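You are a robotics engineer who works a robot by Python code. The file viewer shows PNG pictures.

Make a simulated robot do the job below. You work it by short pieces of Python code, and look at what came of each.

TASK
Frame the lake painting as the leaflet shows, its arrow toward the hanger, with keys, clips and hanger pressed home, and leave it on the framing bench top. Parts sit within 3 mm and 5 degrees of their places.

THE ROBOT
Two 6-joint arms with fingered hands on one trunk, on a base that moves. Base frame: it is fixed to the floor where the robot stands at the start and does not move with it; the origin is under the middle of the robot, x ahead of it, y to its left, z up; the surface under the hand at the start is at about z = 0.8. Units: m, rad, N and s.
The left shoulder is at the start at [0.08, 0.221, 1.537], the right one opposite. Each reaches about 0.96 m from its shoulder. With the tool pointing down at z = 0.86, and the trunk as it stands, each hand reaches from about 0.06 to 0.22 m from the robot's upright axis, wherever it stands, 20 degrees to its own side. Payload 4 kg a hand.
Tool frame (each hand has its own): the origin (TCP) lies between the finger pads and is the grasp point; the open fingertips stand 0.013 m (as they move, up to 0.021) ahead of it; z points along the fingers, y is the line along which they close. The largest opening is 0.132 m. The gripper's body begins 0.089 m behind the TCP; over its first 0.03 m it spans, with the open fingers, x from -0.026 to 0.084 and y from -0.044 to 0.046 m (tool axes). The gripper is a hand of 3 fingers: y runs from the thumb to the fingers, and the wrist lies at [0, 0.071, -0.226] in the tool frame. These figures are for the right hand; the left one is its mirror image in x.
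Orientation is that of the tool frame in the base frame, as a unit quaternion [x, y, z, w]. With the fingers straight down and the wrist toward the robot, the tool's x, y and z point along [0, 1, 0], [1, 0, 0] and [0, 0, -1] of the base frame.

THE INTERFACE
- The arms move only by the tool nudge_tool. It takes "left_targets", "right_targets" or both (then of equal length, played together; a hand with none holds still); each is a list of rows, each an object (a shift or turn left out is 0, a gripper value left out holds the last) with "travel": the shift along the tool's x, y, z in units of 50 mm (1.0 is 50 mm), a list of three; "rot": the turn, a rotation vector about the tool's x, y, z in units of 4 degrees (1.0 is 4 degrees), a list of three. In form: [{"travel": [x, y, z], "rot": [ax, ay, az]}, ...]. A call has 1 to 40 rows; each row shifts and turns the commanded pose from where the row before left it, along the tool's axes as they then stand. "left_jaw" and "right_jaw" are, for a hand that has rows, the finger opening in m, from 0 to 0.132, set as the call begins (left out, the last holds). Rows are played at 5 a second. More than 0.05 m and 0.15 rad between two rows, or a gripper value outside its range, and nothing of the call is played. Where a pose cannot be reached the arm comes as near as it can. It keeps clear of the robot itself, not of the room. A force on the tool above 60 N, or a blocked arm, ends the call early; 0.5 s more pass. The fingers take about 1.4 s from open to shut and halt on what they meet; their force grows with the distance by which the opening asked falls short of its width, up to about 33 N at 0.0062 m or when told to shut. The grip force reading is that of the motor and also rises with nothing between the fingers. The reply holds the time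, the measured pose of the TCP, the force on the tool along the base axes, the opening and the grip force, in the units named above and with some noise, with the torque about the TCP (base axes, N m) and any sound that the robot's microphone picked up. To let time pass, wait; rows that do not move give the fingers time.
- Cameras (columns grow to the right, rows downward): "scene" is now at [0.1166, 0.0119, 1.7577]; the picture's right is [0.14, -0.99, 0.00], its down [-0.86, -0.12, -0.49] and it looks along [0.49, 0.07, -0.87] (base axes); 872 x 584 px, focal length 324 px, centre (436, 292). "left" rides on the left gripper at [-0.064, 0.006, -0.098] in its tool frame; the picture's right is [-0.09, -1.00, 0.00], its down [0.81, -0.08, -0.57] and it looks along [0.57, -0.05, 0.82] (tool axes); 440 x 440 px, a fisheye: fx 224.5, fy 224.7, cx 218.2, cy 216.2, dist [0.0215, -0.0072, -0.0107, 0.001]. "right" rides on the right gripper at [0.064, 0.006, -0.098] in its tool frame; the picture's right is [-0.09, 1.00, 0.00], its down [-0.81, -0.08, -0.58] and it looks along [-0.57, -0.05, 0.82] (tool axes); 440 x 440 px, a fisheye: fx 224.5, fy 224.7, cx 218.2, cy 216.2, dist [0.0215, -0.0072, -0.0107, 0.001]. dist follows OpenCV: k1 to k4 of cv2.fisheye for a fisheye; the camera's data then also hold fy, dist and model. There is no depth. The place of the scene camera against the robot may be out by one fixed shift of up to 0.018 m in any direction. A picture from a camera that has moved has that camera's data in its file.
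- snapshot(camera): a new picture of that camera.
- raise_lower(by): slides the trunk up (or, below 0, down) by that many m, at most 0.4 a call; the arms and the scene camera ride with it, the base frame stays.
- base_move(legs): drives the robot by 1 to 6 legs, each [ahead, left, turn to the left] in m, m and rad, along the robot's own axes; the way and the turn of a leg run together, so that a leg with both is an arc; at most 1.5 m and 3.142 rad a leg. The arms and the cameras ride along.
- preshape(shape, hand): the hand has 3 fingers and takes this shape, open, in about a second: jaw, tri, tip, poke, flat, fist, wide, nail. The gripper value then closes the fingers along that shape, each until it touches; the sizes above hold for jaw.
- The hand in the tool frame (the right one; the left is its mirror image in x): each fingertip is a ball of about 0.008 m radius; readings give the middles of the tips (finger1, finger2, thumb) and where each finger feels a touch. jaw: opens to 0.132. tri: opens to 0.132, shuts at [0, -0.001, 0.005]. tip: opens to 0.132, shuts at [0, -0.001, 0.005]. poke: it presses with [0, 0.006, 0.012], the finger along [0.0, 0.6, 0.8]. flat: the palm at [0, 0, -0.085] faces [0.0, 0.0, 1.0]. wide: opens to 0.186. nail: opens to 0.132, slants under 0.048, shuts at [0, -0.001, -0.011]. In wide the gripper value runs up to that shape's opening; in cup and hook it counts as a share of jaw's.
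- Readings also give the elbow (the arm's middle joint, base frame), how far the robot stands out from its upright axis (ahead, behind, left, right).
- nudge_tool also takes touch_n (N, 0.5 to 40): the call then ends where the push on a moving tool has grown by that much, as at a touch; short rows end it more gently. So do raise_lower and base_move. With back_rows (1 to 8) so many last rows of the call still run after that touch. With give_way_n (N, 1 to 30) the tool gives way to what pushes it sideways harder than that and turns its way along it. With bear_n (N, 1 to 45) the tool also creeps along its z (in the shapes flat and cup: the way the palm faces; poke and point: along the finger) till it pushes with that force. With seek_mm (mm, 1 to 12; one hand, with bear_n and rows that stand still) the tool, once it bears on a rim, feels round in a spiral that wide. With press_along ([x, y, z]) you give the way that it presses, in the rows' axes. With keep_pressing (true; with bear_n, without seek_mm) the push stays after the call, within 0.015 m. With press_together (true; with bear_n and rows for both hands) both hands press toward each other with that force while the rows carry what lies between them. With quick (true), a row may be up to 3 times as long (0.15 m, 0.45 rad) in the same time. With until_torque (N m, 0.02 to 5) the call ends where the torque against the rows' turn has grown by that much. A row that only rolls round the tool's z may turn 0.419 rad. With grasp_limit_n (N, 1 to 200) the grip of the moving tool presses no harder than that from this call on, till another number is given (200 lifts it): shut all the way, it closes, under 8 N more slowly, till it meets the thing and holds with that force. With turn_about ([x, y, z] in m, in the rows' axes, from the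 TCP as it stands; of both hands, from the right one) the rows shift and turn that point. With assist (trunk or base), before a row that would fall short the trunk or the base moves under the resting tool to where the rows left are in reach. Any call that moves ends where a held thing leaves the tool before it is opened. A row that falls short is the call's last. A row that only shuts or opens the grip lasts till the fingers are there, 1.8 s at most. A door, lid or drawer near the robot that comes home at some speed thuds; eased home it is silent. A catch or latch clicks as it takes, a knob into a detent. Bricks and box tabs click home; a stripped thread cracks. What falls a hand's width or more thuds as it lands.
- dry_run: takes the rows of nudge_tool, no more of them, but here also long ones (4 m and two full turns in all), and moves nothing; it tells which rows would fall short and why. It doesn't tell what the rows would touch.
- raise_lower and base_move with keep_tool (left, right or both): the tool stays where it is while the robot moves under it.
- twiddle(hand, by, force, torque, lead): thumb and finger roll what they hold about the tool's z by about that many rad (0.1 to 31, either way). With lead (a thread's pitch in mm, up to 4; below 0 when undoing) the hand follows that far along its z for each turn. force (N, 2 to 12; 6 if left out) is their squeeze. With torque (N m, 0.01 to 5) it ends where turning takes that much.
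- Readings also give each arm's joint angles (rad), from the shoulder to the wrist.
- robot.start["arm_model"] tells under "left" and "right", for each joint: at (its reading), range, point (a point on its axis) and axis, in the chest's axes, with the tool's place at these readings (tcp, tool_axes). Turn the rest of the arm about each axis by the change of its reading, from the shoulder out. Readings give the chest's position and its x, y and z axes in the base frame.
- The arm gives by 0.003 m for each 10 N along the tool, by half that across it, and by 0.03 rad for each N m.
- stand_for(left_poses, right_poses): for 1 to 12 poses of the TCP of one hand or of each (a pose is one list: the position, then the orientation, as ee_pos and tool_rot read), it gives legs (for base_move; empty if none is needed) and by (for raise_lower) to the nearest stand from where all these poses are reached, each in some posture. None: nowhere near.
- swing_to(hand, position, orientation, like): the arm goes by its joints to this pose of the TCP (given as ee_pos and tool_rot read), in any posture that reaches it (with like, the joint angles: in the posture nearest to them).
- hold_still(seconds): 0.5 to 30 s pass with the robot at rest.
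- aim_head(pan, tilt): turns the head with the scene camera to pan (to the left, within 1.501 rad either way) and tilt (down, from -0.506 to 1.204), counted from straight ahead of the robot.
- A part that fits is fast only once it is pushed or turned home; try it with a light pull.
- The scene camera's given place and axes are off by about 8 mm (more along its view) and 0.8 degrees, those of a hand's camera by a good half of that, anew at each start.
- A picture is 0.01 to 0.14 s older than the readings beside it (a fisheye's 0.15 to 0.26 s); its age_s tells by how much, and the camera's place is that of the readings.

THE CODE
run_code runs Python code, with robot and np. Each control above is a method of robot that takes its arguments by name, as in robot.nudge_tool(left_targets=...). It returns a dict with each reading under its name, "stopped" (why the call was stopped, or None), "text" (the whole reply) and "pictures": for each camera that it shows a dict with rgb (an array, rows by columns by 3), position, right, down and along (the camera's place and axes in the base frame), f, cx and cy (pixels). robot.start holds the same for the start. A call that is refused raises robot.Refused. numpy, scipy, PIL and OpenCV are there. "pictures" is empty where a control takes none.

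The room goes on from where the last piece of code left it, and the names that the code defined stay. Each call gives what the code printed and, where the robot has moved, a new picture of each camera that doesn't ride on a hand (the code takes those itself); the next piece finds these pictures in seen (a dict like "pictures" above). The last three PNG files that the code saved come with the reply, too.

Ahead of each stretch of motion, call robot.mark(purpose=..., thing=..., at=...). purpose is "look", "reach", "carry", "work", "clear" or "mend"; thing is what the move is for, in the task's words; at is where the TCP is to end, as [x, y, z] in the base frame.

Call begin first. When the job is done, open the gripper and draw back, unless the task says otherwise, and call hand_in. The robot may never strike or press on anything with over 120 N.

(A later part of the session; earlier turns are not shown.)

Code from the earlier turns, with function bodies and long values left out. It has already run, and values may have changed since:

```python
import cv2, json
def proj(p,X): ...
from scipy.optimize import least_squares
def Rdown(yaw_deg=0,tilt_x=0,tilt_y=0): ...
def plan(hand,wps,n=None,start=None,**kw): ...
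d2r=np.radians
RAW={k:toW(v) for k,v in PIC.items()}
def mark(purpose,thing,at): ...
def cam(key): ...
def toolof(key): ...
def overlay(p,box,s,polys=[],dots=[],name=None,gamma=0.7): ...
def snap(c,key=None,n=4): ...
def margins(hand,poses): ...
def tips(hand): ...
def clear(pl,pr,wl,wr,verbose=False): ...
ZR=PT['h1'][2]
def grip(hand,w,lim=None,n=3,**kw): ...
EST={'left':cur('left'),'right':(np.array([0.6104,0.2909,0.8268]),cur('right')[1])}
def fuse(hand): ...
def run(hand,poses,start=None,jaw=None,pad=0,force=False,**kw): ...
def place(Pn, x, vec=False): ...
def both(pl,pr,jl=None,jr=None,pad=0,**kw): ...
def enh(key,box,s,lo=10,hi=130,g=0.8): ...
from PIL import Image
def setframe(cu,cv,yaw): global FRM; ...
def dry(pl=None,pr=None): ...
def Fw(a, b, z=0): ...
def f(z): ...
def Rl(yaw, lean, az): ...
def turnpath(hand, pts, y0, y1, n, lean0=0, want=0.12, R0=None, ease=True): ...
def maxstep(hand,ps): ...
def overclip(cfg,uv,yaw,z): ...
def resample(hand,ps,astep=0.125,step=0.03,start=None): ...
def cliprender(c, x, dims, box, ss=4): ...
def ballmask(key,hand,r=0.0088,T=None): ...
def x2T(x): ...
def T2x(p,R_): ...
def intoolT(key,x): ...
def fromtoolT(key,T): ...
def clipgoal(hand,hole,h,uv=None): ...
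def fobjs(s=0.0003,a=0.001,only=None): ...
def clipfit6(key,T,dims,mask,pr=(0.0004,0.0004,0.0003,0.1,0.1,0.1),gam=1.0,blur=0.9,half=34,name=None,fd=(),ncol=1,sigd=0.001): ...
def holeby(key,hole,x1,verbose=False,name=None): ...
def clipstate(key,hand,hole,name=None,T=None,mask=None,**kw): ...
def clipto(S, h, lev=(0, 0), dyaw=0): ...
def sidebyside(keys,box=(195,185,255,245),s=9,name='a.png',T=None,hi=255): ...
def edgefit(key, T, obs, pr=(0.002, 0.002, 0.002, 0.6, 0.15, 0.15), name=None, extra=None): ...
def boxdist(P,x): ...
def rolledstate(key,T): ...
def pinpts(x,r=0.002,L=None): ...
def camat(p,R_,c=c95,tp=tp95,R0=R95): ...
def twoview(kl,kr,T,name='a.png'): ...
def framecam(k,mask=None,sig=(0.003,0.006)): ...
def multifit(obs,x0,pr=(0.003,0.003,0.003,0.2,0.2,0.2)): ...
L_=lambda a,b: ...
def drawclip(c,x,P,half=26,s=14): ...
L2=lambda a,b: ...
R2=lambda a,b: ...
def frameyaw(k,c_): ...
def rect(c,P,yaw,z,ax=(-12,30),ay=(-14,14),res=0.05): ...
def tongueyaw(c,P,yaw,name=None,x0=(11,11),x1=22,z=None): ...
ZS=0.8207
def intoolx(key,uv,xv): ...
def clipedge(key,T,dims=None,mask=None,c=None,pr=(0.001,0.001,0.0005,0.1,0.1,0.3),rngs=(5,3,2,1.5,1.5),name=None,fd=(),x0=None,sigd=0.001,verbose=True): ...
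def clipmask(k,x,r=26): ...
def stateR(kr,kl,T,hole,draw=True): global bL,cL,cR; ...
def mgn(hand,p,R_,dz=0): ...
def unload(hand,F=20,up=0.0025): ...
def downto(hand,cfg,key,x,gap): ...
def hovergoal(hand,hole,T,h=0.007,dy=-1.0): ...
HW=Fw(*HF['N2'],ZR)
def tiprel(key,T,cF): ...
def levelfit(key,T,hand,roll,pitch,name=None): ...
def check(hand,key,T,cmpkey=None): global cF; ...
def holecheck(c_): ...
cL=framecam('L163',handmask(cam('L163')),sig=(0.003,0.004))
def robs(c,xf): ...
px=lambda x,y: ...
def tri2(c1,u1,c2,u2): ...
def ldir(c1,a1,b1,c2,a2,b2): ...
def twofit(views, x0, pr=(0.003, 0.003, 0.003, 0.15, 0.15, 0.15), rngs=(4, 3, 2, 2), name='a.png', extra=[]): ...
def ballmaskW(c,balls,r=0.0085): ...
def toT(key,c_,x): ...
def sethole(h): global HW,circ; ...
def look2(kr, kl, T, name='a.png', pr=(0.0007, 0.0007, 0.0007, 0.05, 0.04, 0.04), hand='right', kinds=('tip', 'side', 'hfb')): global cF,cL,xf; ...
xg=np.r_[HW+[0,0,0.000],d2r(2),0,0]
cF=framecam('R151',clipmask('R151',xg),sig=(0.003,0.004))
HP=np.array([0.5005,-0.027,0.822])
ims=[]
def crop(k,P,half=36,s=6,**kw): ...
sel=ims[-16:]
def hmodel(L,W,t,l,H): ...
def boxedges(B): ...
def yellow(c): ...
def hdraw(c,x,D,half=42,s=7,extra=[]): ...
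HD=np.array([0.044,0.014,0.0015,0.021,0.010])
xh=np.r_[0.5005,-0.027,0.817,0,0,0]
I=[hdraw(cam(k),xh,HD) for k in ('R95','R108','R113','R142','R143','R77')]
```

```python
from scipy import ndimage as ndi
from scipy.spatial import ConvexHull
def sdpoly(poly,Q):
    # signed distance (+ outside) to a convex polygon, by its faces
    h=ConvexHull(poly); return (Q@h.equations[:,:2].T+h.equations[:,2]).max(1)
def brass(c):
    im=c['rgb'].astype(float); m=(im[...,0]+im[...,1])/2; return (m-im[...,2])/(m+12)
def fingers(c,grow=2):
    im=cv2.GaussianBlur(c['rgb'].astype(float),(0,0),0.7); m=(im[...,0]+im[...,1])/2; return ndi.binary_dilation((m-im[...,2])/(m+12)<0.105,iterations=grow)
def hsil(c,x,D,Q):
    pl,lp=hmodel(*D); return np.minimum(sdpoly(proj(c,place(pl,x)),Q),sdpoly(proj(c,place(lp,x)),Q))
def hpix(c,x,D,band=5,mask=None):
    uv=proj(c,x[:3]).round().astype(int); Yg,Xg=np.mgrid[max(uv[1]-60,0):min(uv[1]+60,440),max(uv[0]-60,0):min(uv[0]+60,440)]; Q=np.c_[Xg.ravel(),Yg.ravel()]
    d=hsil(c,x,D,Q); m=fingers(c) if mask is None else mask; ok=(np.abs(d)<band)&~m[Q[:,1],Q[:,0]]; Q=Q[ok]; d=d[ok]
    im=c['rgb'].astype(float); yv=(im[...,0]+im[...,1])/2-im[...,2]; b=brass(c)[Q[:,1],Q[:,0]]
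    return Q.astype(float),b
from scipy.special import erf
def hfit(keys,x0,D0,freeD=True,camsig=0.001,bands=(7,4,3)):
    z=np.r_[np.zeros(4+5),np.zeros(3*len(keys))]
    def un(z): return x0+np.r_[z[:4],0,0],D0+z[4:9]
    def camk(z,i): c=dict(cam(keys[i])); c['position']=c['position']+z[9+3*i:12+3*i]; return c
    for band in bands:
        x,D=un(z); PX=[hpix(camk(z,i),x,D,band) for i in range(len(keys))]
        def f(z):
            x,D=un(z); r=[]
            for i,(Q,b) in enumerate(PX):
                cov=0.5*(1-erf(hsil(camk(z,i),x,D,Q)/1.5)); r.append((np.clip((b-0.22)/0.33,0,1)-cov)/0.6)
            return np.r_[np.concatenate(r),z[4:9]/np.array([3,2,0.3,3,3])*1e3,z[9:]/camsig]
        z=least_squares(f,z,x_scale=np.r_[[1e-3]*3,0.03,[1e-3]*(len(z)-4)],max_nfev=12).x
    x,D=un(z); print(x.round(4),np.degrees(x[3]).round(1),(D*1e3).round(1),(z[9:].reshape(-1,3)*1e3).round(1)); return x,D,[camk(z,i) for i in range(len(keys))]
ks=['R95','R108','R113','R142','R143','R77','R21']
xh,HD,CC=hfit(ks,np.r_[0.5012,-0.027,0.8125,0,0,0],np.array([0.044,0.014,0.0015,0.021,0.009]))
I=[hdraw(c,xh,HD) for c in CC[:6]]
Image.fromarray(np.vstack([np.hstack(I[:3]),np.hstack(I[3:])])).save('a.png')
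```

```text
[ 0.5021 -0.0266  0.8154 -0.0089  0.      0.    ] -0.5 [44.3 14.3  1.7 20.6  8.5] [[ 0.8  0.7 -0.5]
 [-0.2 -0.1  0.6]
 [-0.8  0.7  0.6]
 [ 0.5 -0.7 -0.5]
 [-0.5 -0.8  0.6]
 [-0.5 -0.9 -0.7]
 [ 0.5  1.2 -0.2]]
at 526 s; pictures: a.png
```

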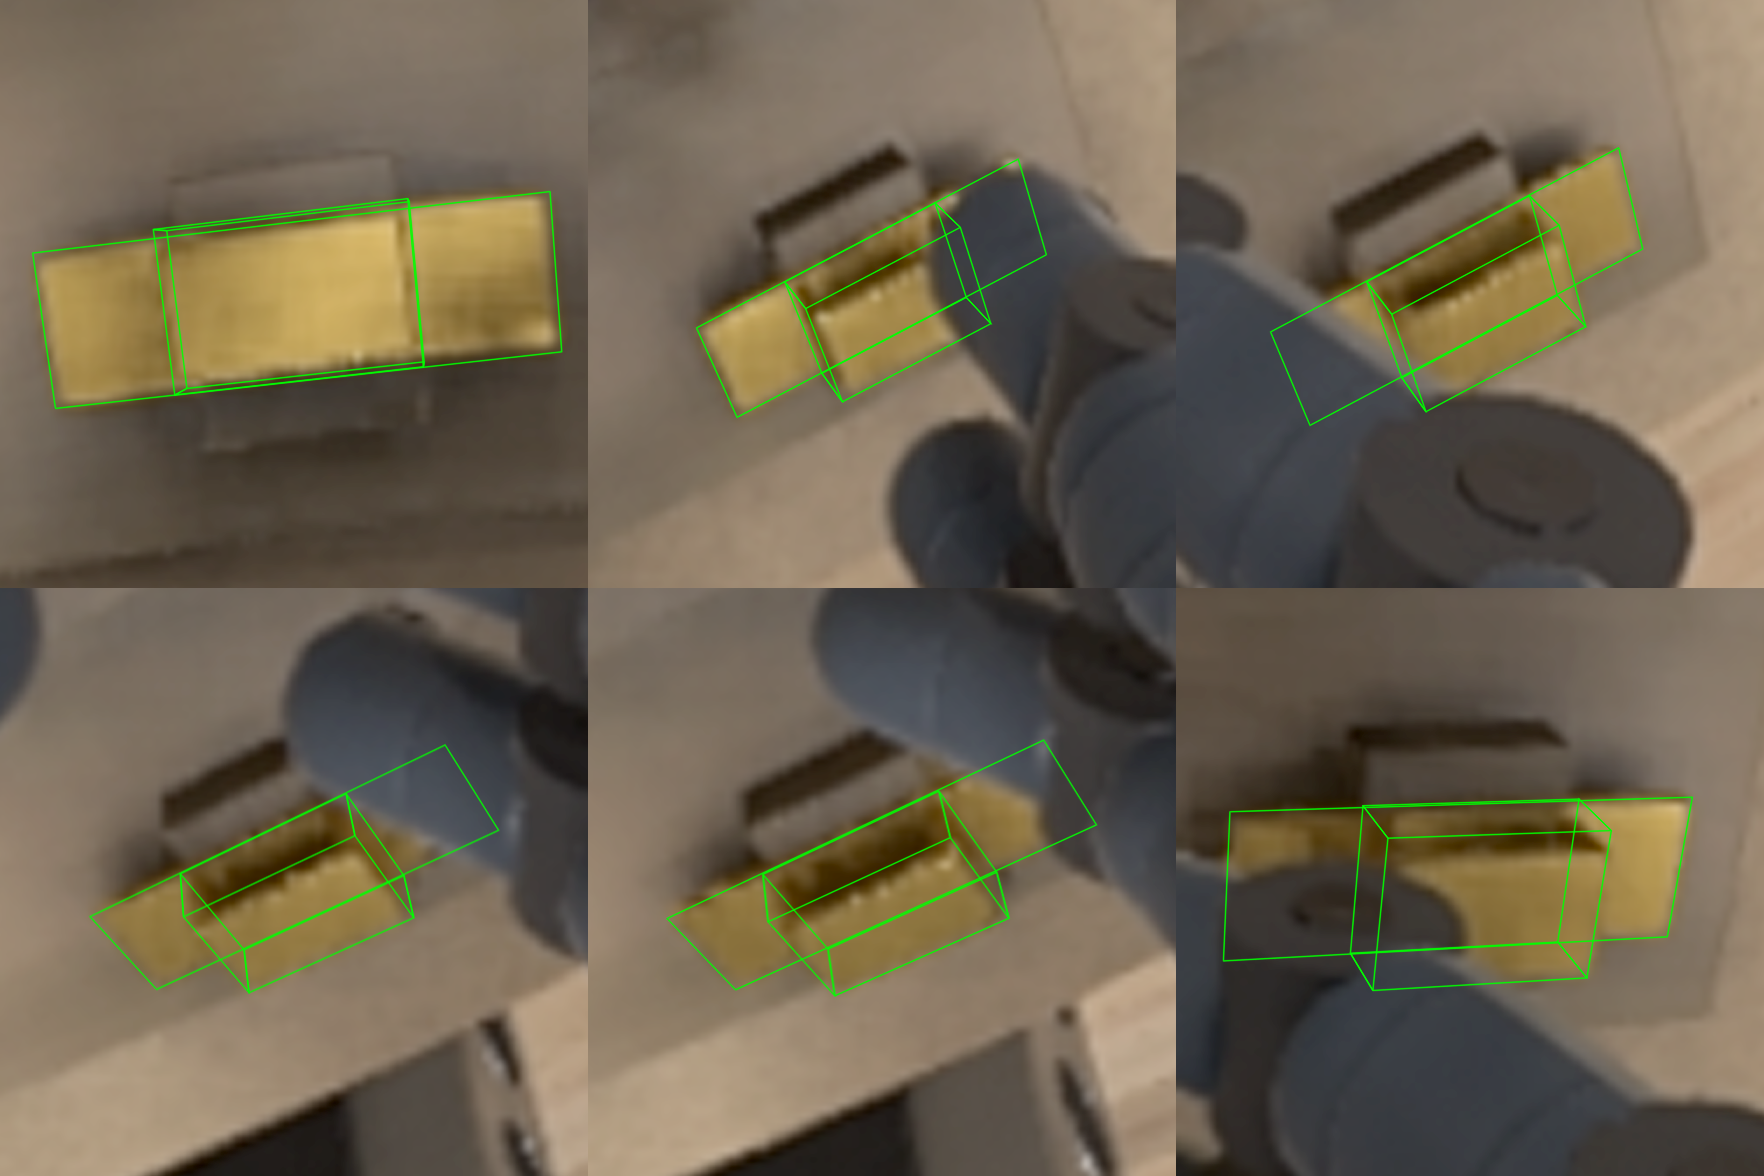

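```python
HC=Fw(-0.03585,-0.00165,ZR); print(HC)
for hand in ('right','left'):
    for y in (0,-90,-114,90,180):
        print(hand,y,'pick',[mgn(hand,np.array([0.502,-0.0266,0.831]),Rdown(y,-2),dz) for dz in (0,0.04,0.07,0.085)],'place',[mgn(hand,HC+[0,0,0.016],Rdown(y+1,-2),dz) for dz in (0,0.04,0.07,0.085)])
```

```text
[0.5432 0.3121 0.8238]
right 0 pick [np.float64(-0.14), np.float64(-0.02), np.float64(0.07), np.float64(0.13)] place [np.float64(0.13), np.float64(0.1), None, None]
right -90 pick [np.float64(0.36), np.float64(0.45), np.float64(0.53), np.float64(0.57)] place [np.float64(0.56), np.float64(0.41), np.float64(0.3), np.float64(0.24)]
right -114 pick [np.float64(0.62), np.float64(0.71), np.float64(0.7), np.float64(0.63)] place [np.float64(0.43), np.float64(0.47), np.float64(0.35), np.float64(0.29)]
right 90 pick [np.float64(0.39), np.float64(0.48), np.float64(0.56), np.float64(0.58)] place [np.float64(0.14), np.float64(0.11), np.float64(0.0), None]
right 180 pick [np.float64(-0.09), np.float64(-0.09), np.float64(-0.08), np.float64(-0.08)] place [np.float64(0.56), np.float64(0.42), np.float64(0.31), np.float64(0.25)]
left 0 pick [None, None, None, None] place [np.float64(-0.12), np.float64(0.0), np.float64(0.1), np.float64(0.16)]
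left -90 pick [None, None, None, None] place [np.float64(0.19), np.float64(0.29), np.float64(0.37), np.float64(0.4)]
left -114 pick [None, None, None, None] place [np.float64(0.42), np.float64(0.51), np.float64(0.54), np.float64(0.48)]
left 90 pick [np.float64(0.33), np.float64(0.19), np.float64(0.08), np.float64(0.03)] place [np.float64(0.58), np.float64(0.67), np.float64(0.58), np.float64(0.52)]
left 180 pick [np.float64(0.25), np.float64(0.12), np.float64(0.01), None] place [np.float64(0.39), np.float64(0.44), np.float64(0.49), np.float64(0.52)]
at 526 s; pictures: none, as the robot has not moved
```

```python
HY=-114.0
def overhanger(uv,yaw,z):
    R_=Rdown(yaw,-2); q=np.r_[uv,0]-R_@np.array([0.006,-0.0003,0.007]); q[2]=z; return q,R_
qh,Rh=overhanger((0.502,-0.0266),HY,0.852)
def plan_next(p,Rt):
    pr_=[(p,Rt),(p+[0,0,0.008],Rt)]
    pr_+=plan('right',[(p+[0,0,0.024],Rt),(np.r_[qh[:2]+[0,0.04],0.864],Rh),(qh,Rh)],step=0.04,astep=0.13,rnd=0.02,start=pr_[-1])[1]
    q,Rq=overclip('left_near',(0.5615,0.112),116.3,ZS+0.0147+0.012)
    pl_=[EST['left']]*4+plan('left',[(np.array([0.567,0.38,0.864]),Rdown(128,-0.5,15)),(np.r_[q[:2]+[0,0.04],0.864],Rq),(q,Rq)],step=0.033,astep=0.13,rnd=0.02,start=EST['left'])[1]
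    n=max(len(pl_),len(pr_)); pl_+=[pl_[-1]]*(n-len(pl_)); pr_+=[pr_[-1]]*(n-len(pr_)); return pl_,pr_,q
pl_,pr_,q=plan_next(EST['right'][0]+[0,0,0.002],EST['right'][1]); print(len(pl_),margins('left',pl_),margins('right',pr_)); clear(pl_,pr_,0.017,0.026,verbose=True)
q2,R2=overclip('left_near',(0.5615,0.074),116.3,0.835); clear([(q2,R2)],[(qh+[0,0,0.07],Rh)],0.017,0.026); clear([(q2,R2)],[(qh-[0,0,0.02],Rh)],0.017,0.026)
```

```text
14 (0.404, 0.1) (0.061, 0.14)
[0.566 0.417 0.851] [0.495 0.364 0.838] [0.015 0.236 0.179 0.31  0.834 0.825]
[0.566 0.417 0.851] [0.495 0.364 0.846] [0.019 0.236 0.179 0.311 0.834 0.833]
[0.566 0.417 0.851] [0.495 0.343 0.863] [0.041 0.236 0.161 0.312 0.834 0.849]
[0.566 0.417 0.851] [0.495 0.306 0.863] [0.068 0.236 0.128 0.308 0.834 0.849]
[0.567 0.387 0.861] [0.495 0.269 0.863] [0.069 0.203 0.097 0.28  0.845 0.849]
[0.566 0.357 0.864] [0.496 0.232 0.863] [0.069 0.17  0.07  0.248 0.848 0.849]
[0.564 0.325 0.864] [0.496 0.195 0.863] [0.07  0.137 0.052 0.216 0.849 0.849]
[0.563 0.294 0.864] [0.496 0.158 0.863] [0.068 0.105 0.048 0.186 0.849 0.85 ]
[0.561 0.263 0.864] [0.496 0.122 0.864] [0.067 0.073 0.048 0.158 0.85  0.85 ]
[0.56  0.231 0.864] [0.496 0.085 0.864] [0.066 0.045 0.047 0.133 0.85  0.85 ]
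[0.558 0.2   0.864] [0.496 0.048 0.864] [0.066 0.026 0.047 0.098 0.851 0.85 ]
[0.557 0.169 0.864] [0.496 0.011 0.862] [0.065 0.027 0.046 0.063 0.85  0.848]
[0.556 0.138 0.859] [ 0.496 -0.024  0.852] [0.067 0.016 0.043 0.028 0.846 0.838]
[0.556 0.109 0.847] [ 0.496 -0.024  0.852] [ 0.048 -0.01   0.043  0.028  0.834  0.838]
clear: arms 0.015 sheetsL -0.010 sheetsR 0.043 leaflet 0.028 lowL 0.834 lowR 0.825
clear: arms 0.004 sheetsL -0.018 sheetsR 0.085 leaflet 0.050 lowL 0.821 lowR 0.908
clear: arms 0.017 sheetsL -0.018 sheetsR 0.041 leaflet 0.025 lowL 0.821 lowR 0.818
at 526 s; pictures: none, as the robot has not moved
```

```python
qh,Rh=overhanger((0.498,-0.031),HY,0.852)
def plan_next(p,Rt):
    pr_=[(p,Rt),(p+[0,0,0.008],Rt)]
    pr_+=plan('right',[(p+[0,0,0.024],Rt),(np.r_[qh[:2]+[0,0.04],0.864],Rh),(qh,Rh)],step=0.04,astep=0.13,rnd=0.02,start=pr_[-1])[1]
    q,Rq=overclip('left_near',(0.5615,0.074),116.3,ZS+0.0147+0.014)
    pl_=[EST['left']]*4+plan('left',[(np.array([0.567,0.38,0.864]),Rdown(128,-0.5,15)),(np.r_[q[:2]+[0,0.025],0.864],Rq),(q,Rq)],step=0.034,astep=0.13,rnd=0.015,start=EST['left'])[1]
    n=max(len(pl_),len(pr_)); pl_+=[pl_[-1]]*(n-len(pl_)); pr_+=[pr_[-1]]*(n-len(pr_)); return pl_,pr_,q
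pl_,pr_,q=plan_next(EST['right'][0]+[0,0,0.002],EST['right'][1]); o=clear(pl_[3:],pr_[3:],0.017,0.026); print(margins('left',pl_),margins('right',pr_))
assert o[0]>0.012 and o[3]>0.015
mark('clear','clip',EST['right'][0]+[0,0,0.02])
unload('right',F=15,up=0.002)
pl_,pr_,q=plan_next(*EST['right'])
mark('reach','clip',q)
r=both(pl_,pr_,jl=0.0165,jr=0.026,pad=3)
snap('left','L179',n=6); snap('right','R152',n=6)
Tn,x,_=clipedge('L179',None,x0=np.r_[0.5615,0.074,ZS,0,0,0],mask=ballmask('L179','left'),pr=(0.003,0.003,1e-5,1e-4,1e-4,0.2),rngs=(8,6,4,3,2,1.5,1.5),name='a.png')
Image.fromarray(np.hstack([cv2.resize(cam(k)['rgb'],None,fx=2,fy=2,interpolation=cv2.INTER_CUBIC) for k in ('L179','R152')])).save('b.png')
```

```text
clear: arms 0.023 sheetsL -0.008 sheetsR 0.048 leaflet 0.026 lowL 0.834 lowR 0.838
(0.326, 0.11) (0.061, 0.15)
t 527.1 stopped None rows 2 margin 0.064
  | right_touch: [[0.0082, 0.0085, 0.0091], -, [0.0021, -0.0033, 0.0038]]
right pos [0.4957 0.3635 0.8392] yaw -118.51 z [-0.0146 -0.0394 -0.9991] F [0.2 1.  2.4] T [-0.06 -0.02  0.04] w 0.0029 g 9.7 q [-0.93  0.09  1.4   0.11 -0.84  2.95]
   fused [0.4951 0.3631 0.8383] err mm [ 0.  -0.6 -0.2] deg [-0.05  0.3   0.11]
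t 532.4 stopped None
left pos [0.5543 0.0713 0.8504] yaw 116.18 z [-0.0147  0.0381 -0.9992] F [ 0.2  0.2 -0.3] T [ 0.03 -0.02  0.  ] w 0.0161 g 0.1 q [-0.76  0.13  1.39  0.26 -0.91  2.7 ]
   fused [0.5551 0.0713 0.8499] err mm [-1.  -0.1  0.5] deg [ 0.34 -0.03 -0.13]
right pos [ 0.494  -0.0296  0.8489] yaw -113.84 z [-0.02   -0.0277 -0.9994] F [-0.2  0.9  0.1] T [-0.01  0.   -0.01] w 0.0265 g 0.1 q [ 0.26 -0.31  1.83  0.66 -1.44  1.66]
   fused [ 0.4927 -0.0306  0.8481] err mm [ 0.2 -2.  -3.9] deg [0.23 0.36 0.17]
L179 pos [0.5646 0.0738 0.8207] ypr [ 0.7  0.  -0. ] sd rpy [0.  0.  0.7] head [-8.7 -2.3 20.2] tip [-8.7 -3.  37.7] n 61 cost 10.5
at 532 s; pictures: scene, a.png, b.png
```

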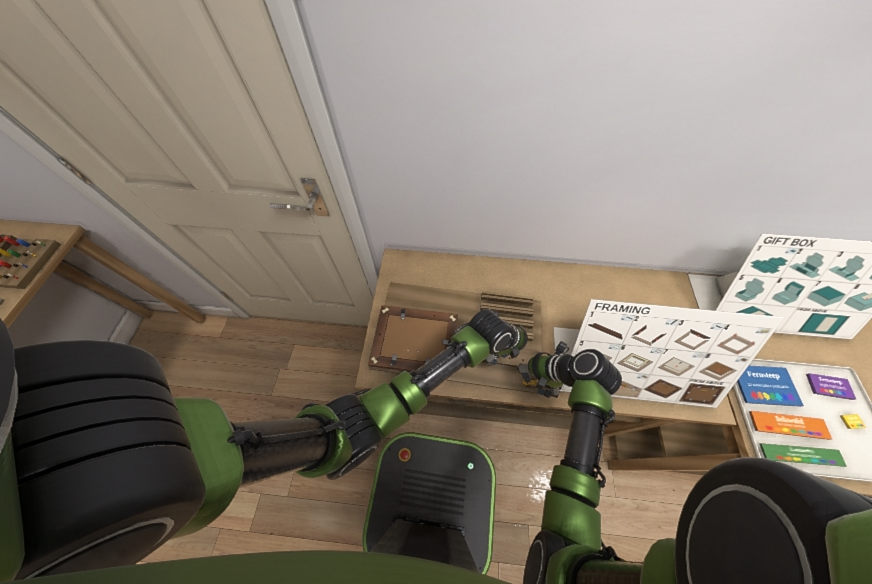

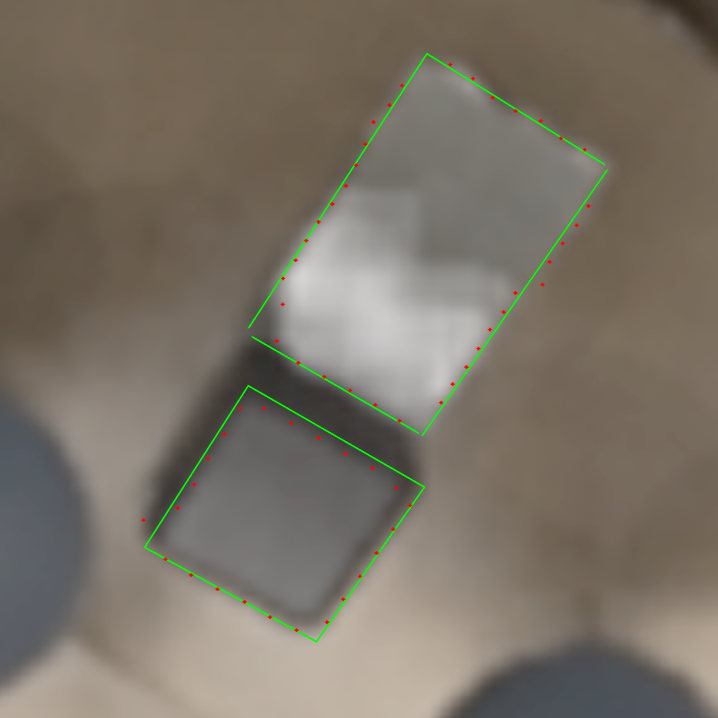

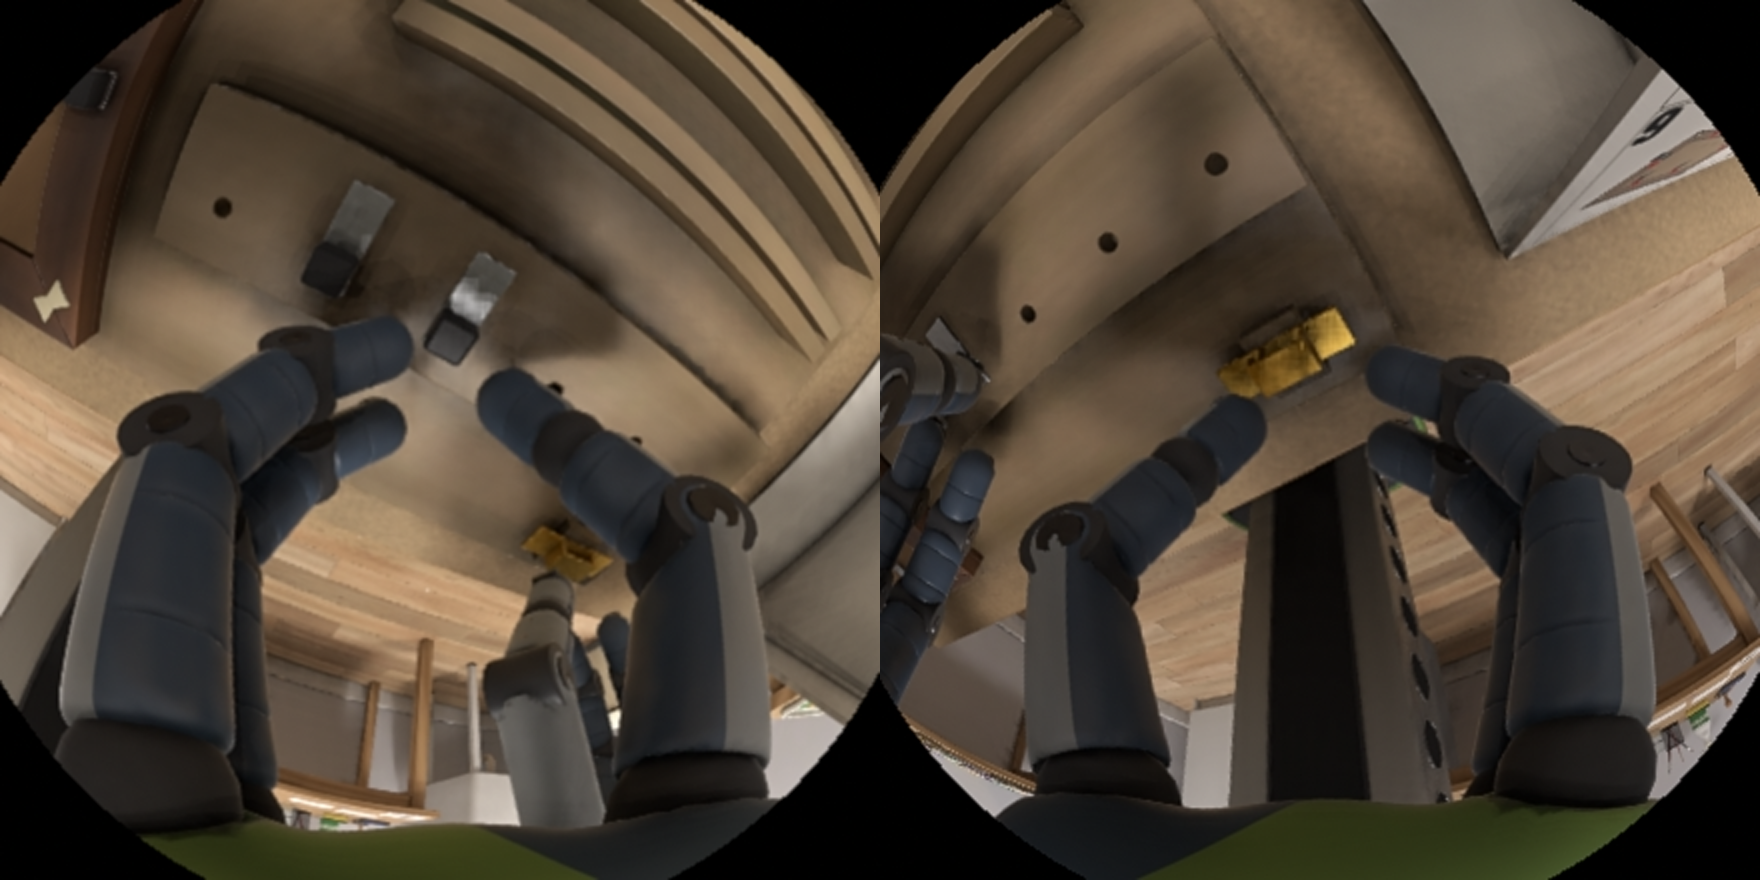

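```python
g,Rg=downto('left','left_near','L179',x,0.002); p,Rt=EST['left']; print(g-p)
mark('reach','clip',g)
r=run('left',[(p+(g-p)*[0.8,0.8,0.25],Rg),(p+(g-p)*[1,1,0.6],Rg),(g,Rg)],pad=3,touch_n=4)
snap('left','L180',n=5)
Tn,x,_=clipedge('L180',None,x0=x,mask=ballmask('L180','left'),pr=(0.002,0.002,1e-5,1e-4,1e-4,0.2),rngs=(6,4,3,2,1.5,1.5),name='a.png')
g2,_=downto('left','left_near','L180',x,0.0015); print(((g2-EST['left'][0])*1e3).round(1)); print(tips('left').round(4))
```

```text
[ 0.0033 -0.0006 -0.0126]
t 533.7 stopped None rows 6 margin 0.313
left pos [0.5572 0.0717 0.8353] yaw 117.12 z [-0.0179  0.0313 -0.9994] F [-0.  -0.4  0.4] T [-0.01 -0.01  0.02] w 0.0161 g 0.0 q [-0.76  0.14  1.33  0.27 -0.86  2.69]
   fused [0.5581 0.0717 0.8363] err mm [-0.6  1.  -1. ] deg [-0.03  0.05  0.15]
L180 pos [0.5632 0.073  0.8207] ypr [ 1.  0. -0.] sd rpy [0.  0.  0.6] head [-4.4 -1.   8. ] tip [-4.4 -1.6 25.5] n 59 cost 10.9 
[-1.  -1.7 -0.8]
[[-0.0115  0.0154  0.0057]
 [ 0.0125  0.0159  0.0062]
 [ 0.0001 -0.017   0.0031]]
at 534 s; pictures: scene, a.png
```

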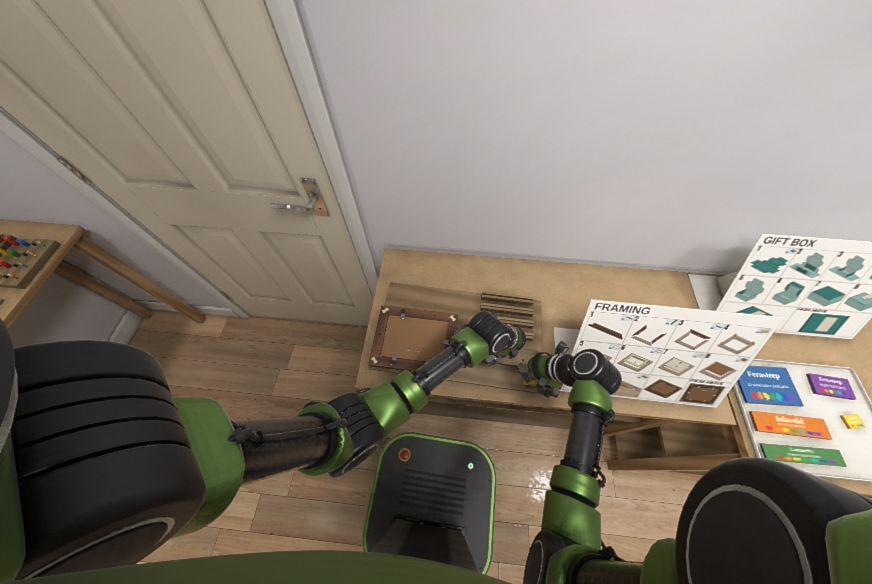

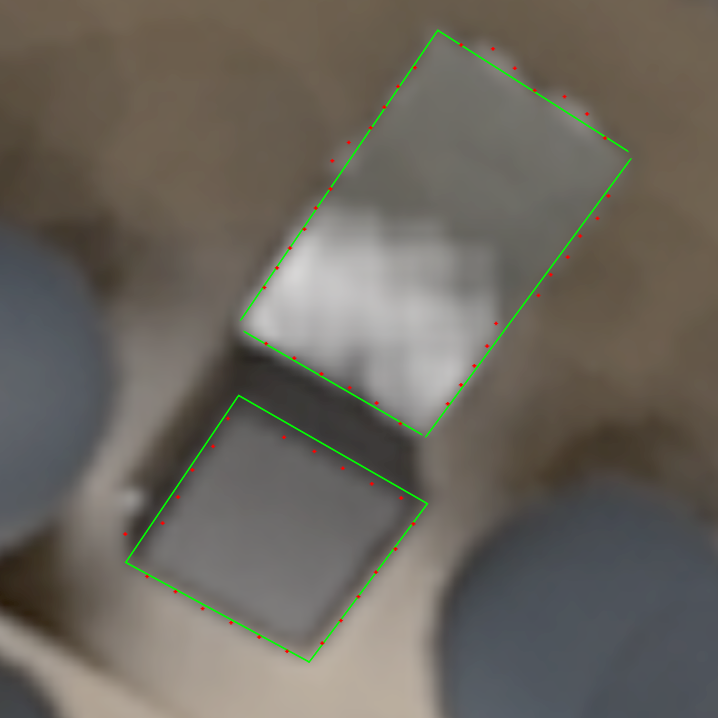

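```python
p,Rt=EST['left']
r=run('left',[(p+[-0.0006,-0.0014,-0.0003],Rt)],pad=1)
r=run('left',[EST['left']]*4,bear_n=1.5)
snap('left','L181',n=5)
Tn,x,_=clipedge('L181',None,x0=x,mask=ballmask('L181','left'),pr=(0.002,0.002,0.002,1e-4,1e-4,0.2),rngs=(6,4,3,2,1.5,1.5),name='a.png')
x_=x.copy(); x_[2]=toolof('L181')[0][2]-0.0139
Tn,x,_=clipedge('L181',None,x0=x_,mask=ballmask('L181','left'),pr=(0.002,0.002,1e-5,1e-4,1e-4,0.2),rngs=(4,3,2,1.5,1.5))
```

```text
t 534.4 stopped None rows 2 margin 0.318
left pos [0.5577 0.0699 0.8361] yaw 117.12 z [-0.0159  0.0317 -0.9994] F [ 0.   0.3 -1.1] T [-0.01  0.   -0.03] w 0.0161 g 0.0 q [-0.76  0.14  1.33  0.27 -0.85  2.7 ]
   fused [0.5589 0.0699 0.8369] err mm [0.8 0.6 0. ] deg [ 0.01 -0.06 -0.04]
t 535.4 stopped None rows 4 margin 0.318
  | left_touch: [-, -, [-0.0005, -0.0184, 0.0137]]
left pos [0.5568 0.0695 0.8349] yaw 117.12 z [-0.0159  0.0317 -0.9994] F [ 0.4 -1.2  2.1] T [-0.01 -0.02  0.  ] w 0.0161 g 0.1 q [-0.76  0.14  1.32  0.27 -0.85  2.69]
   fused [0.5579 0.0694 0.8347] err mm [-0.2  0.1 -2.1] deg [-0.03  0.03  0.07]
L181 pos [0.5644 0.0723 0.8209] ypr [ 0.7  0.  -0. ] sd rpy [0.  0.  0.6] head [-6.2 -0.1  5.2] tip [-6.2 -0.7 22.7] n 59 cost 8.7 
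L181 pos [0.5643 0.0723 0.8207] ypr [ 0.7  0.  -0. ] sd rpy [0.  0.  0.6] head [-6.1 -0.1  5.4] tip [-6.1 -0.7 22.9] n 59 cost 8.4
at 535 s; pictures: scene, a.png
```

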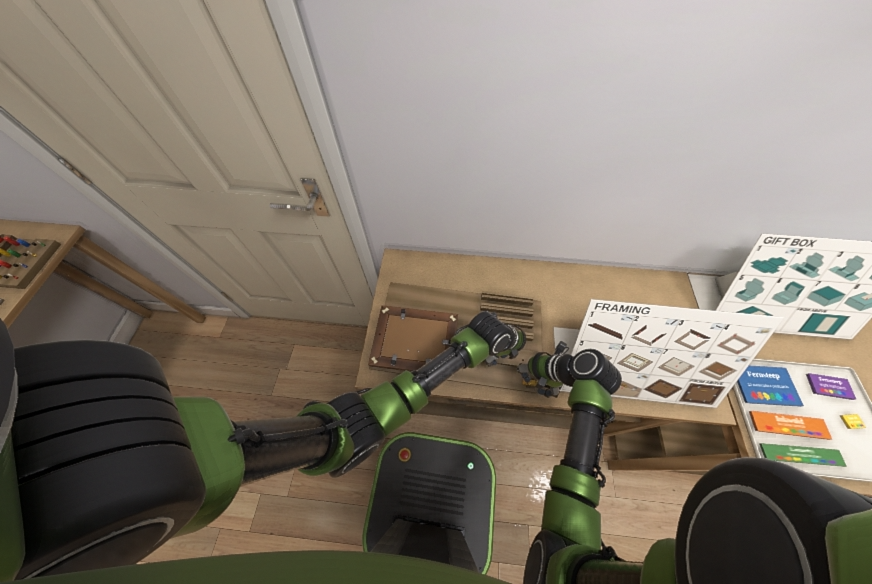

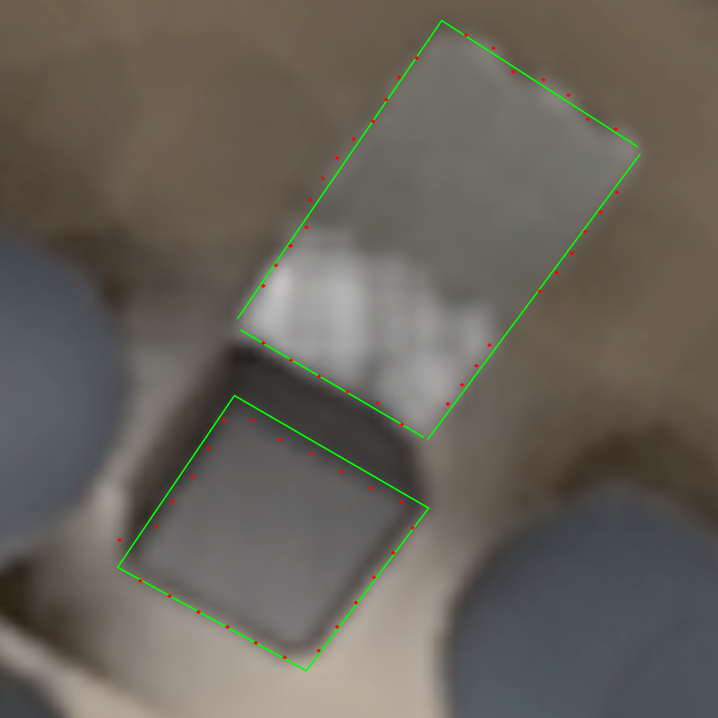

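```python
r=grip('left',0.0,lim=4.5,bear_n=1); EST['left']=fuse('left')
snap('left','L182',n=5)
T182,x182,_=clipedge('L182',None,x0=x,mask=ballmask('L182','left'),pr=(0.002,0.002,0.001,1e-4,1e-4,0.2),rngs=(6,4,3,2,1.5,1.5))
p,Rt=EST['left']
mark('carry','clip',p+[0,0,0.02])
r=run('left',[(p+[0,0,z],Rt) for z in (0.004,0.009,0.014,0.022)],pad=3)
snap('left','L183',n=6)
T183,x183,_=clipedge('L183',T182,mask=ballmask('L183','left'),pr=(0.001,0.001,0.0006,0.1,0.1,0.2),rngs=(6,4,3,2,1.5,1.5),name='b.png')
T183l=levelfit('L183',T182,'left',0,0)
sidebyside(['L182','L183'],box=(180,135,260,230),s=9,T=T182); print(tips('left').round(4))
```

```text
t 536.8 stopped None
  | left_touch: [[-0.0081, 0.0055, 0.0058], -, [-0.0032, -0.0048, 0.0048]]
left pos [0.5569 0.0693 0.835 ] yaw 117.12 z [-0.0159  0.0317 -0.9994] F [ 0.2 -0.  -0.4] T [0.   0.02 0.  ] w 0.0033 g 4.6 q [-0.76  0.15  1.32  0.27 -0.85  2.7 ]
   tips [[-0.0126, 0.0114, 0.0059], [0.0123, 0.0053, 0.0031], [0.0006, -0.0106, 0.0039]]
L182 pos [0.5636 0.0721 0.8206] ypr [-3.6  0.  -0. ] sd rpy [0.  0.  0.9] head [-5.4  0.2  5.6] tip [-5.5 -0.5 23.1] n 41 cost 6.8 
t 538.3 stopped None rows 7 margin 0.295
  | left_touch: [[-0.0076, 0.0059, 0.0066], -, [-0.0043, -0.0046, 0.0052]]
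left pos [0.5567 0.0706 0.8585] yaw 117.12 z [-0.0159  0.0317 -0.9994] F [0.  0.3 0. ] T [-0.   -0.02  0.  ] w 0.0027 g 4.5 q [-0.76  0.13  1.4   0.26 -0.92  2.72]
   fused [0.5579 0.0703 0.8577] err mm [-0.   1.   0.9] deg [-0.01 -0.02 -0.11]
L183 pos [0.564  0.0728 0.8433] ypr [-0.7 -3.9 -3. ] sd rpy [2.9 2.4 0.9] head [-5.5  0.8  5.2] tip [-5.8 -1.3 22.6] n 44 cost 7.2 
L183 pos [0.5636 0.0727 0.8431] ypr [-1.4 -0.  -0. ] sd rpy [0.1 0.1 0.8] head [-5.3  0.2  5.4] tip [-5.3 -0.4 22.9] n 46 cost 10.2 
[[-0.0126  0.0114  0.0059]
 [ 0.0123  0.0053  0.0031]
 [ 0.0006 -0.0106  0.0039]]
at 538 s; pictures: scene, b.png, a.png
```

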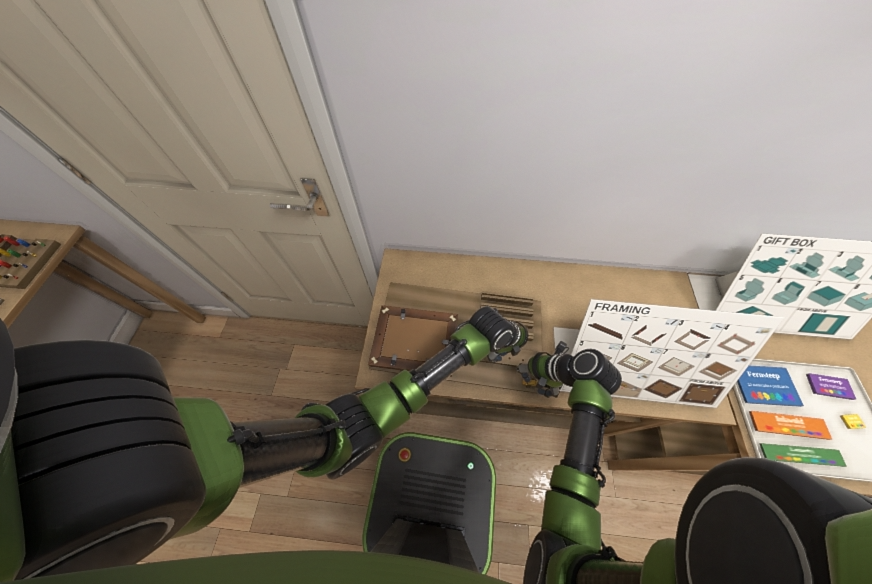

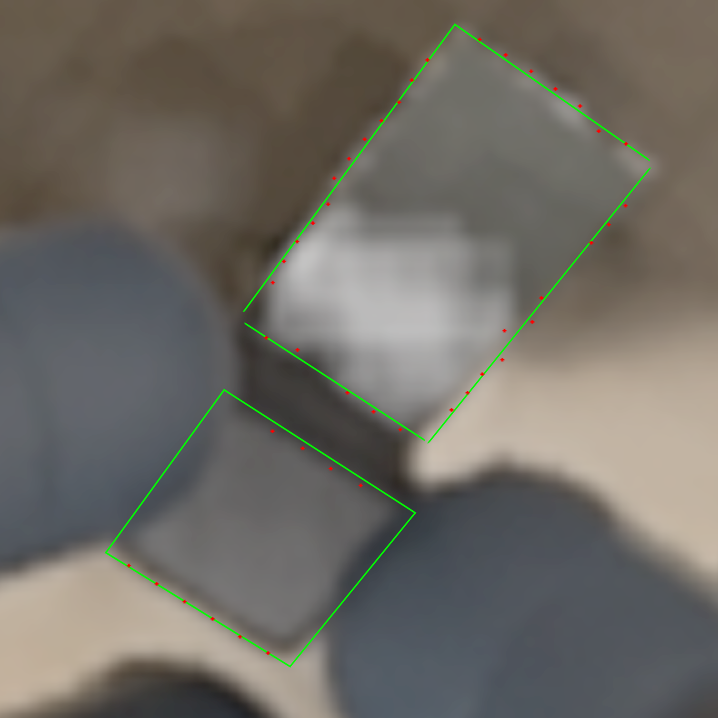

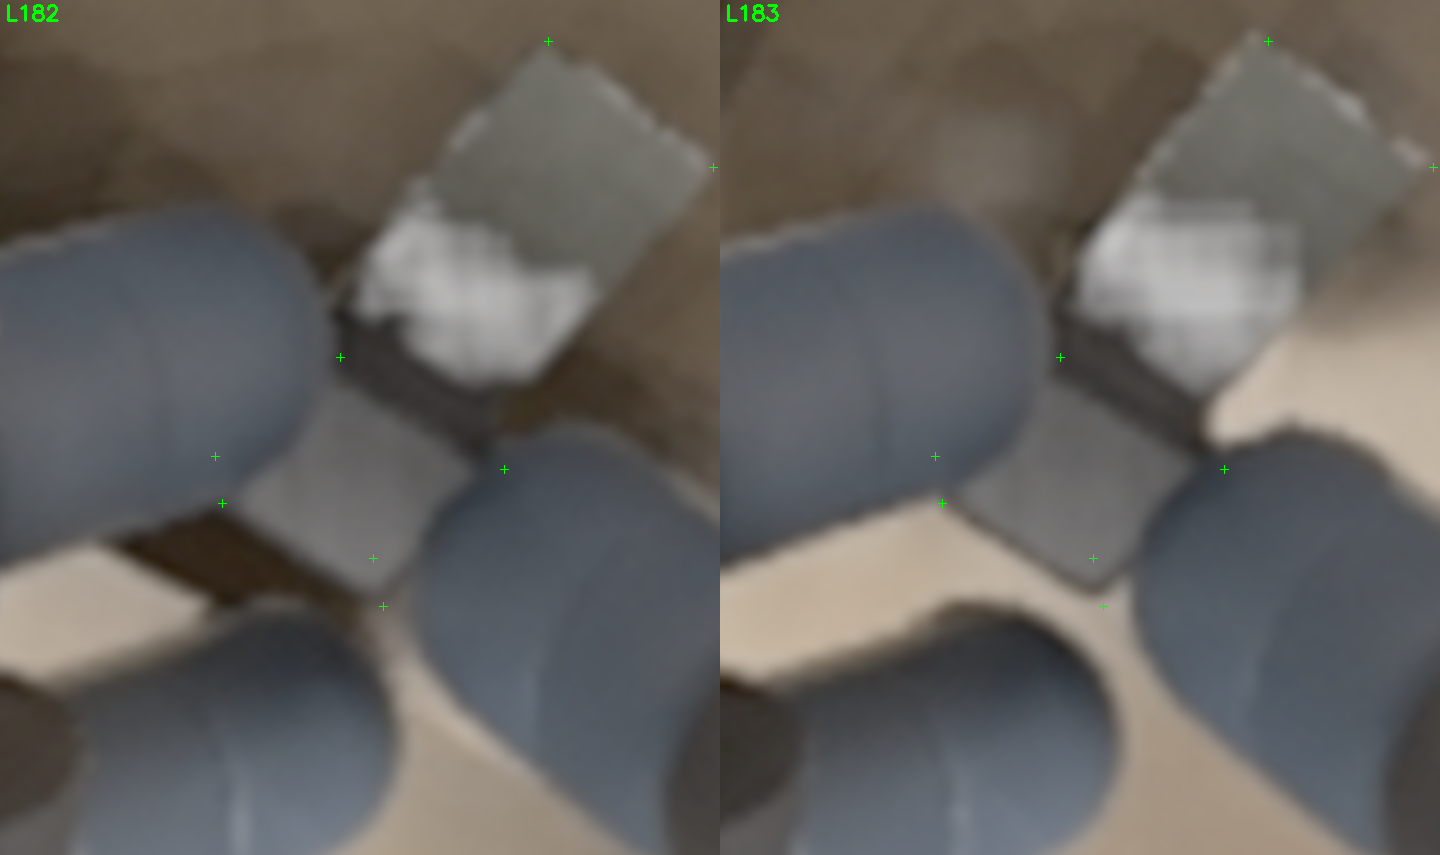

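```python
for k,T_ in (('L180',None),('L181',None),('L182',T182)):
    if T_ is None: T_=clipedge(k,None,x0=x,mask=ballmask(k,'left',T=np.array([[-0.0115,0.0154,0.0057],[0.0125,0.0159,0.0062],[0.0001,-0.017,0.0031]])),pr=(0.002,0.002,1e-5,1e-4,1e-4,0.2),rngs=(6,4,3,2,1.5,1.5),verbose=False)[0]
    clipedge(k,T_,mask=ballmask(k,'left',T=None if k=='L182' else np.array([[-0.0115,0.0154,0.0057],[0.0125,0.0159,0.0062],[0.0001,-0.017,0.0031]])),pr=(0.001,0.001,0.0006,0.1,0.1,0.2),rngs=(3,2,1.5,1.5))
snap('left','L184',n=10); clipedge('L184',T183l,mask=ballmask('L184','left'),pr=(0.001,0.001,0.0006,0.1,0.1,0.2),rngs=(3,2,1.5,1.5))
c=snap('right','R153',n=8); xl=fromtoolT('L183',T183l); print(proj(c,xl[:3]))
im,_=drawclip(c,xl,xl[:3]+[0.006,0,0],half=30,s=15); Image.fromarray(im).save('a.png')
```

```text
L180 pos [0.5637 0.0733 0.8211] ypr [ 1.   2.7 -3.7] sd rpy [1.6 1.9 0.9] head [-4.3 -1.   7.6] tip [-5.7 -1.4 25.1] n 60 cost 8.2 
L181 pos [0.5647 0.0727 0.8208] ypr [ 0.4  2.9 -3.3] sd rpy [1.7 2.  0.9] head [-5.9 -0.1  5.3] tip [-7.2 -0.3 22.7] n 59 cost 6.9 
L182 pos [0.5642 0.0721 0.8206] ypr [-2.1  1.1 -6.2] sd rpy [2.6 2.2 1. ] head [-5.1  0.2  5.7] tip [-6.9 -1.  23. ] n 46 cost 8.6 
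L184 pos [0.5641 0.0728 0.8434] ypr [-0.7 -3.8 -3.5] sd rpy [2.9 2.3 0.9] head [-5.6  0.8  5.1] tip [-6.  -1.4 22.5] n 45 cost 7.7 
[ 25.3657 199.3671]
at 538 s; pictures: a.png
```

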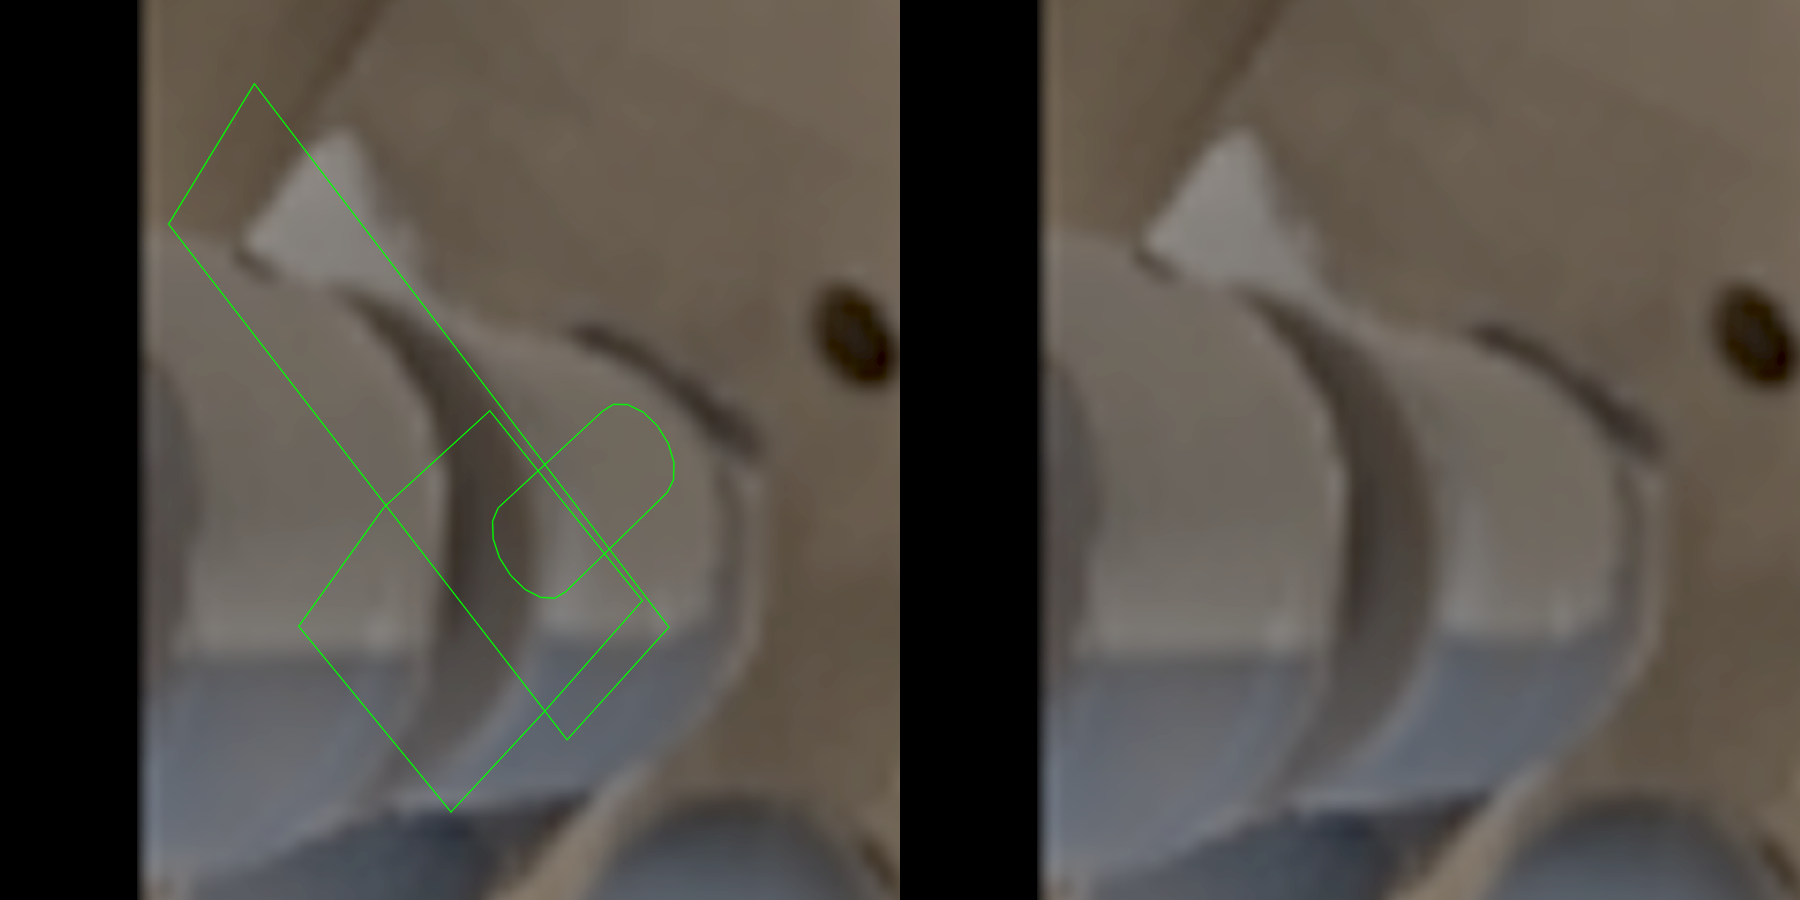

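```python
sethole('F2')
TF2=levelfit('L184',T183l,'left',-1.0,0.3)
g,Rg,yaw=hovergoal('left','F2',TF2,h=0.007,dy=1.0); print(g,yaw,mgn('left',g,Rg),mgn('left',g-[0,0,0.018],Rg))
p,Rt=EST['left']
ps=turnpath('left',[p,p+[0.015,0.05,0.014],[0.615,0.21,0.874],g+[-0.004,-0.004,0.012],g+[0,0,0.004]],117.1,yaw,24,want=0.13)
ps=resample('left',ps,0.135)+[(g,Rg)]
print(len(ps),margins('left',ps),maxstep('left',ps)); clear(ps,[EST['right']]*len(ps),0.004,0.026)
print('pin low',min((a[0]+a[1]@(TF2[0]+TF2[1]@[0,0,-0.009]))[2] for a in ps[2:-3]))
print(dry(pl=ps))
```

```text
L184 pos [0.5637 0.0728 0.8432] ypr [-1.5 -1.   0.3] sd rpy [0.1 0.1 0.8] head [-5.5  0.3  5.2] tip [-5.3 -0.5 22.7] n 45 cost 10.0 
[0.6643 0.271  0.8536] -59.30550592789382 0.08 0.14
lean [ 0.  0.  0.  0.  0.  0.  0.  0.  0.  0.  1.  3.  6. 10. 14. 17. 20. 21. 22. 22. 22. 20. 18. 15.  0.]
26 (0.066, 0.21) (0.134, np.float64(0.011))
clear: arms 0.033 sheetsL 0.003 sheetsR 0.047 leaflet 0.023 lowL 0.840 lowR 0.836
pin low 0.8422309326481218
every row is in reach
at 538 s; pictures: scene
```

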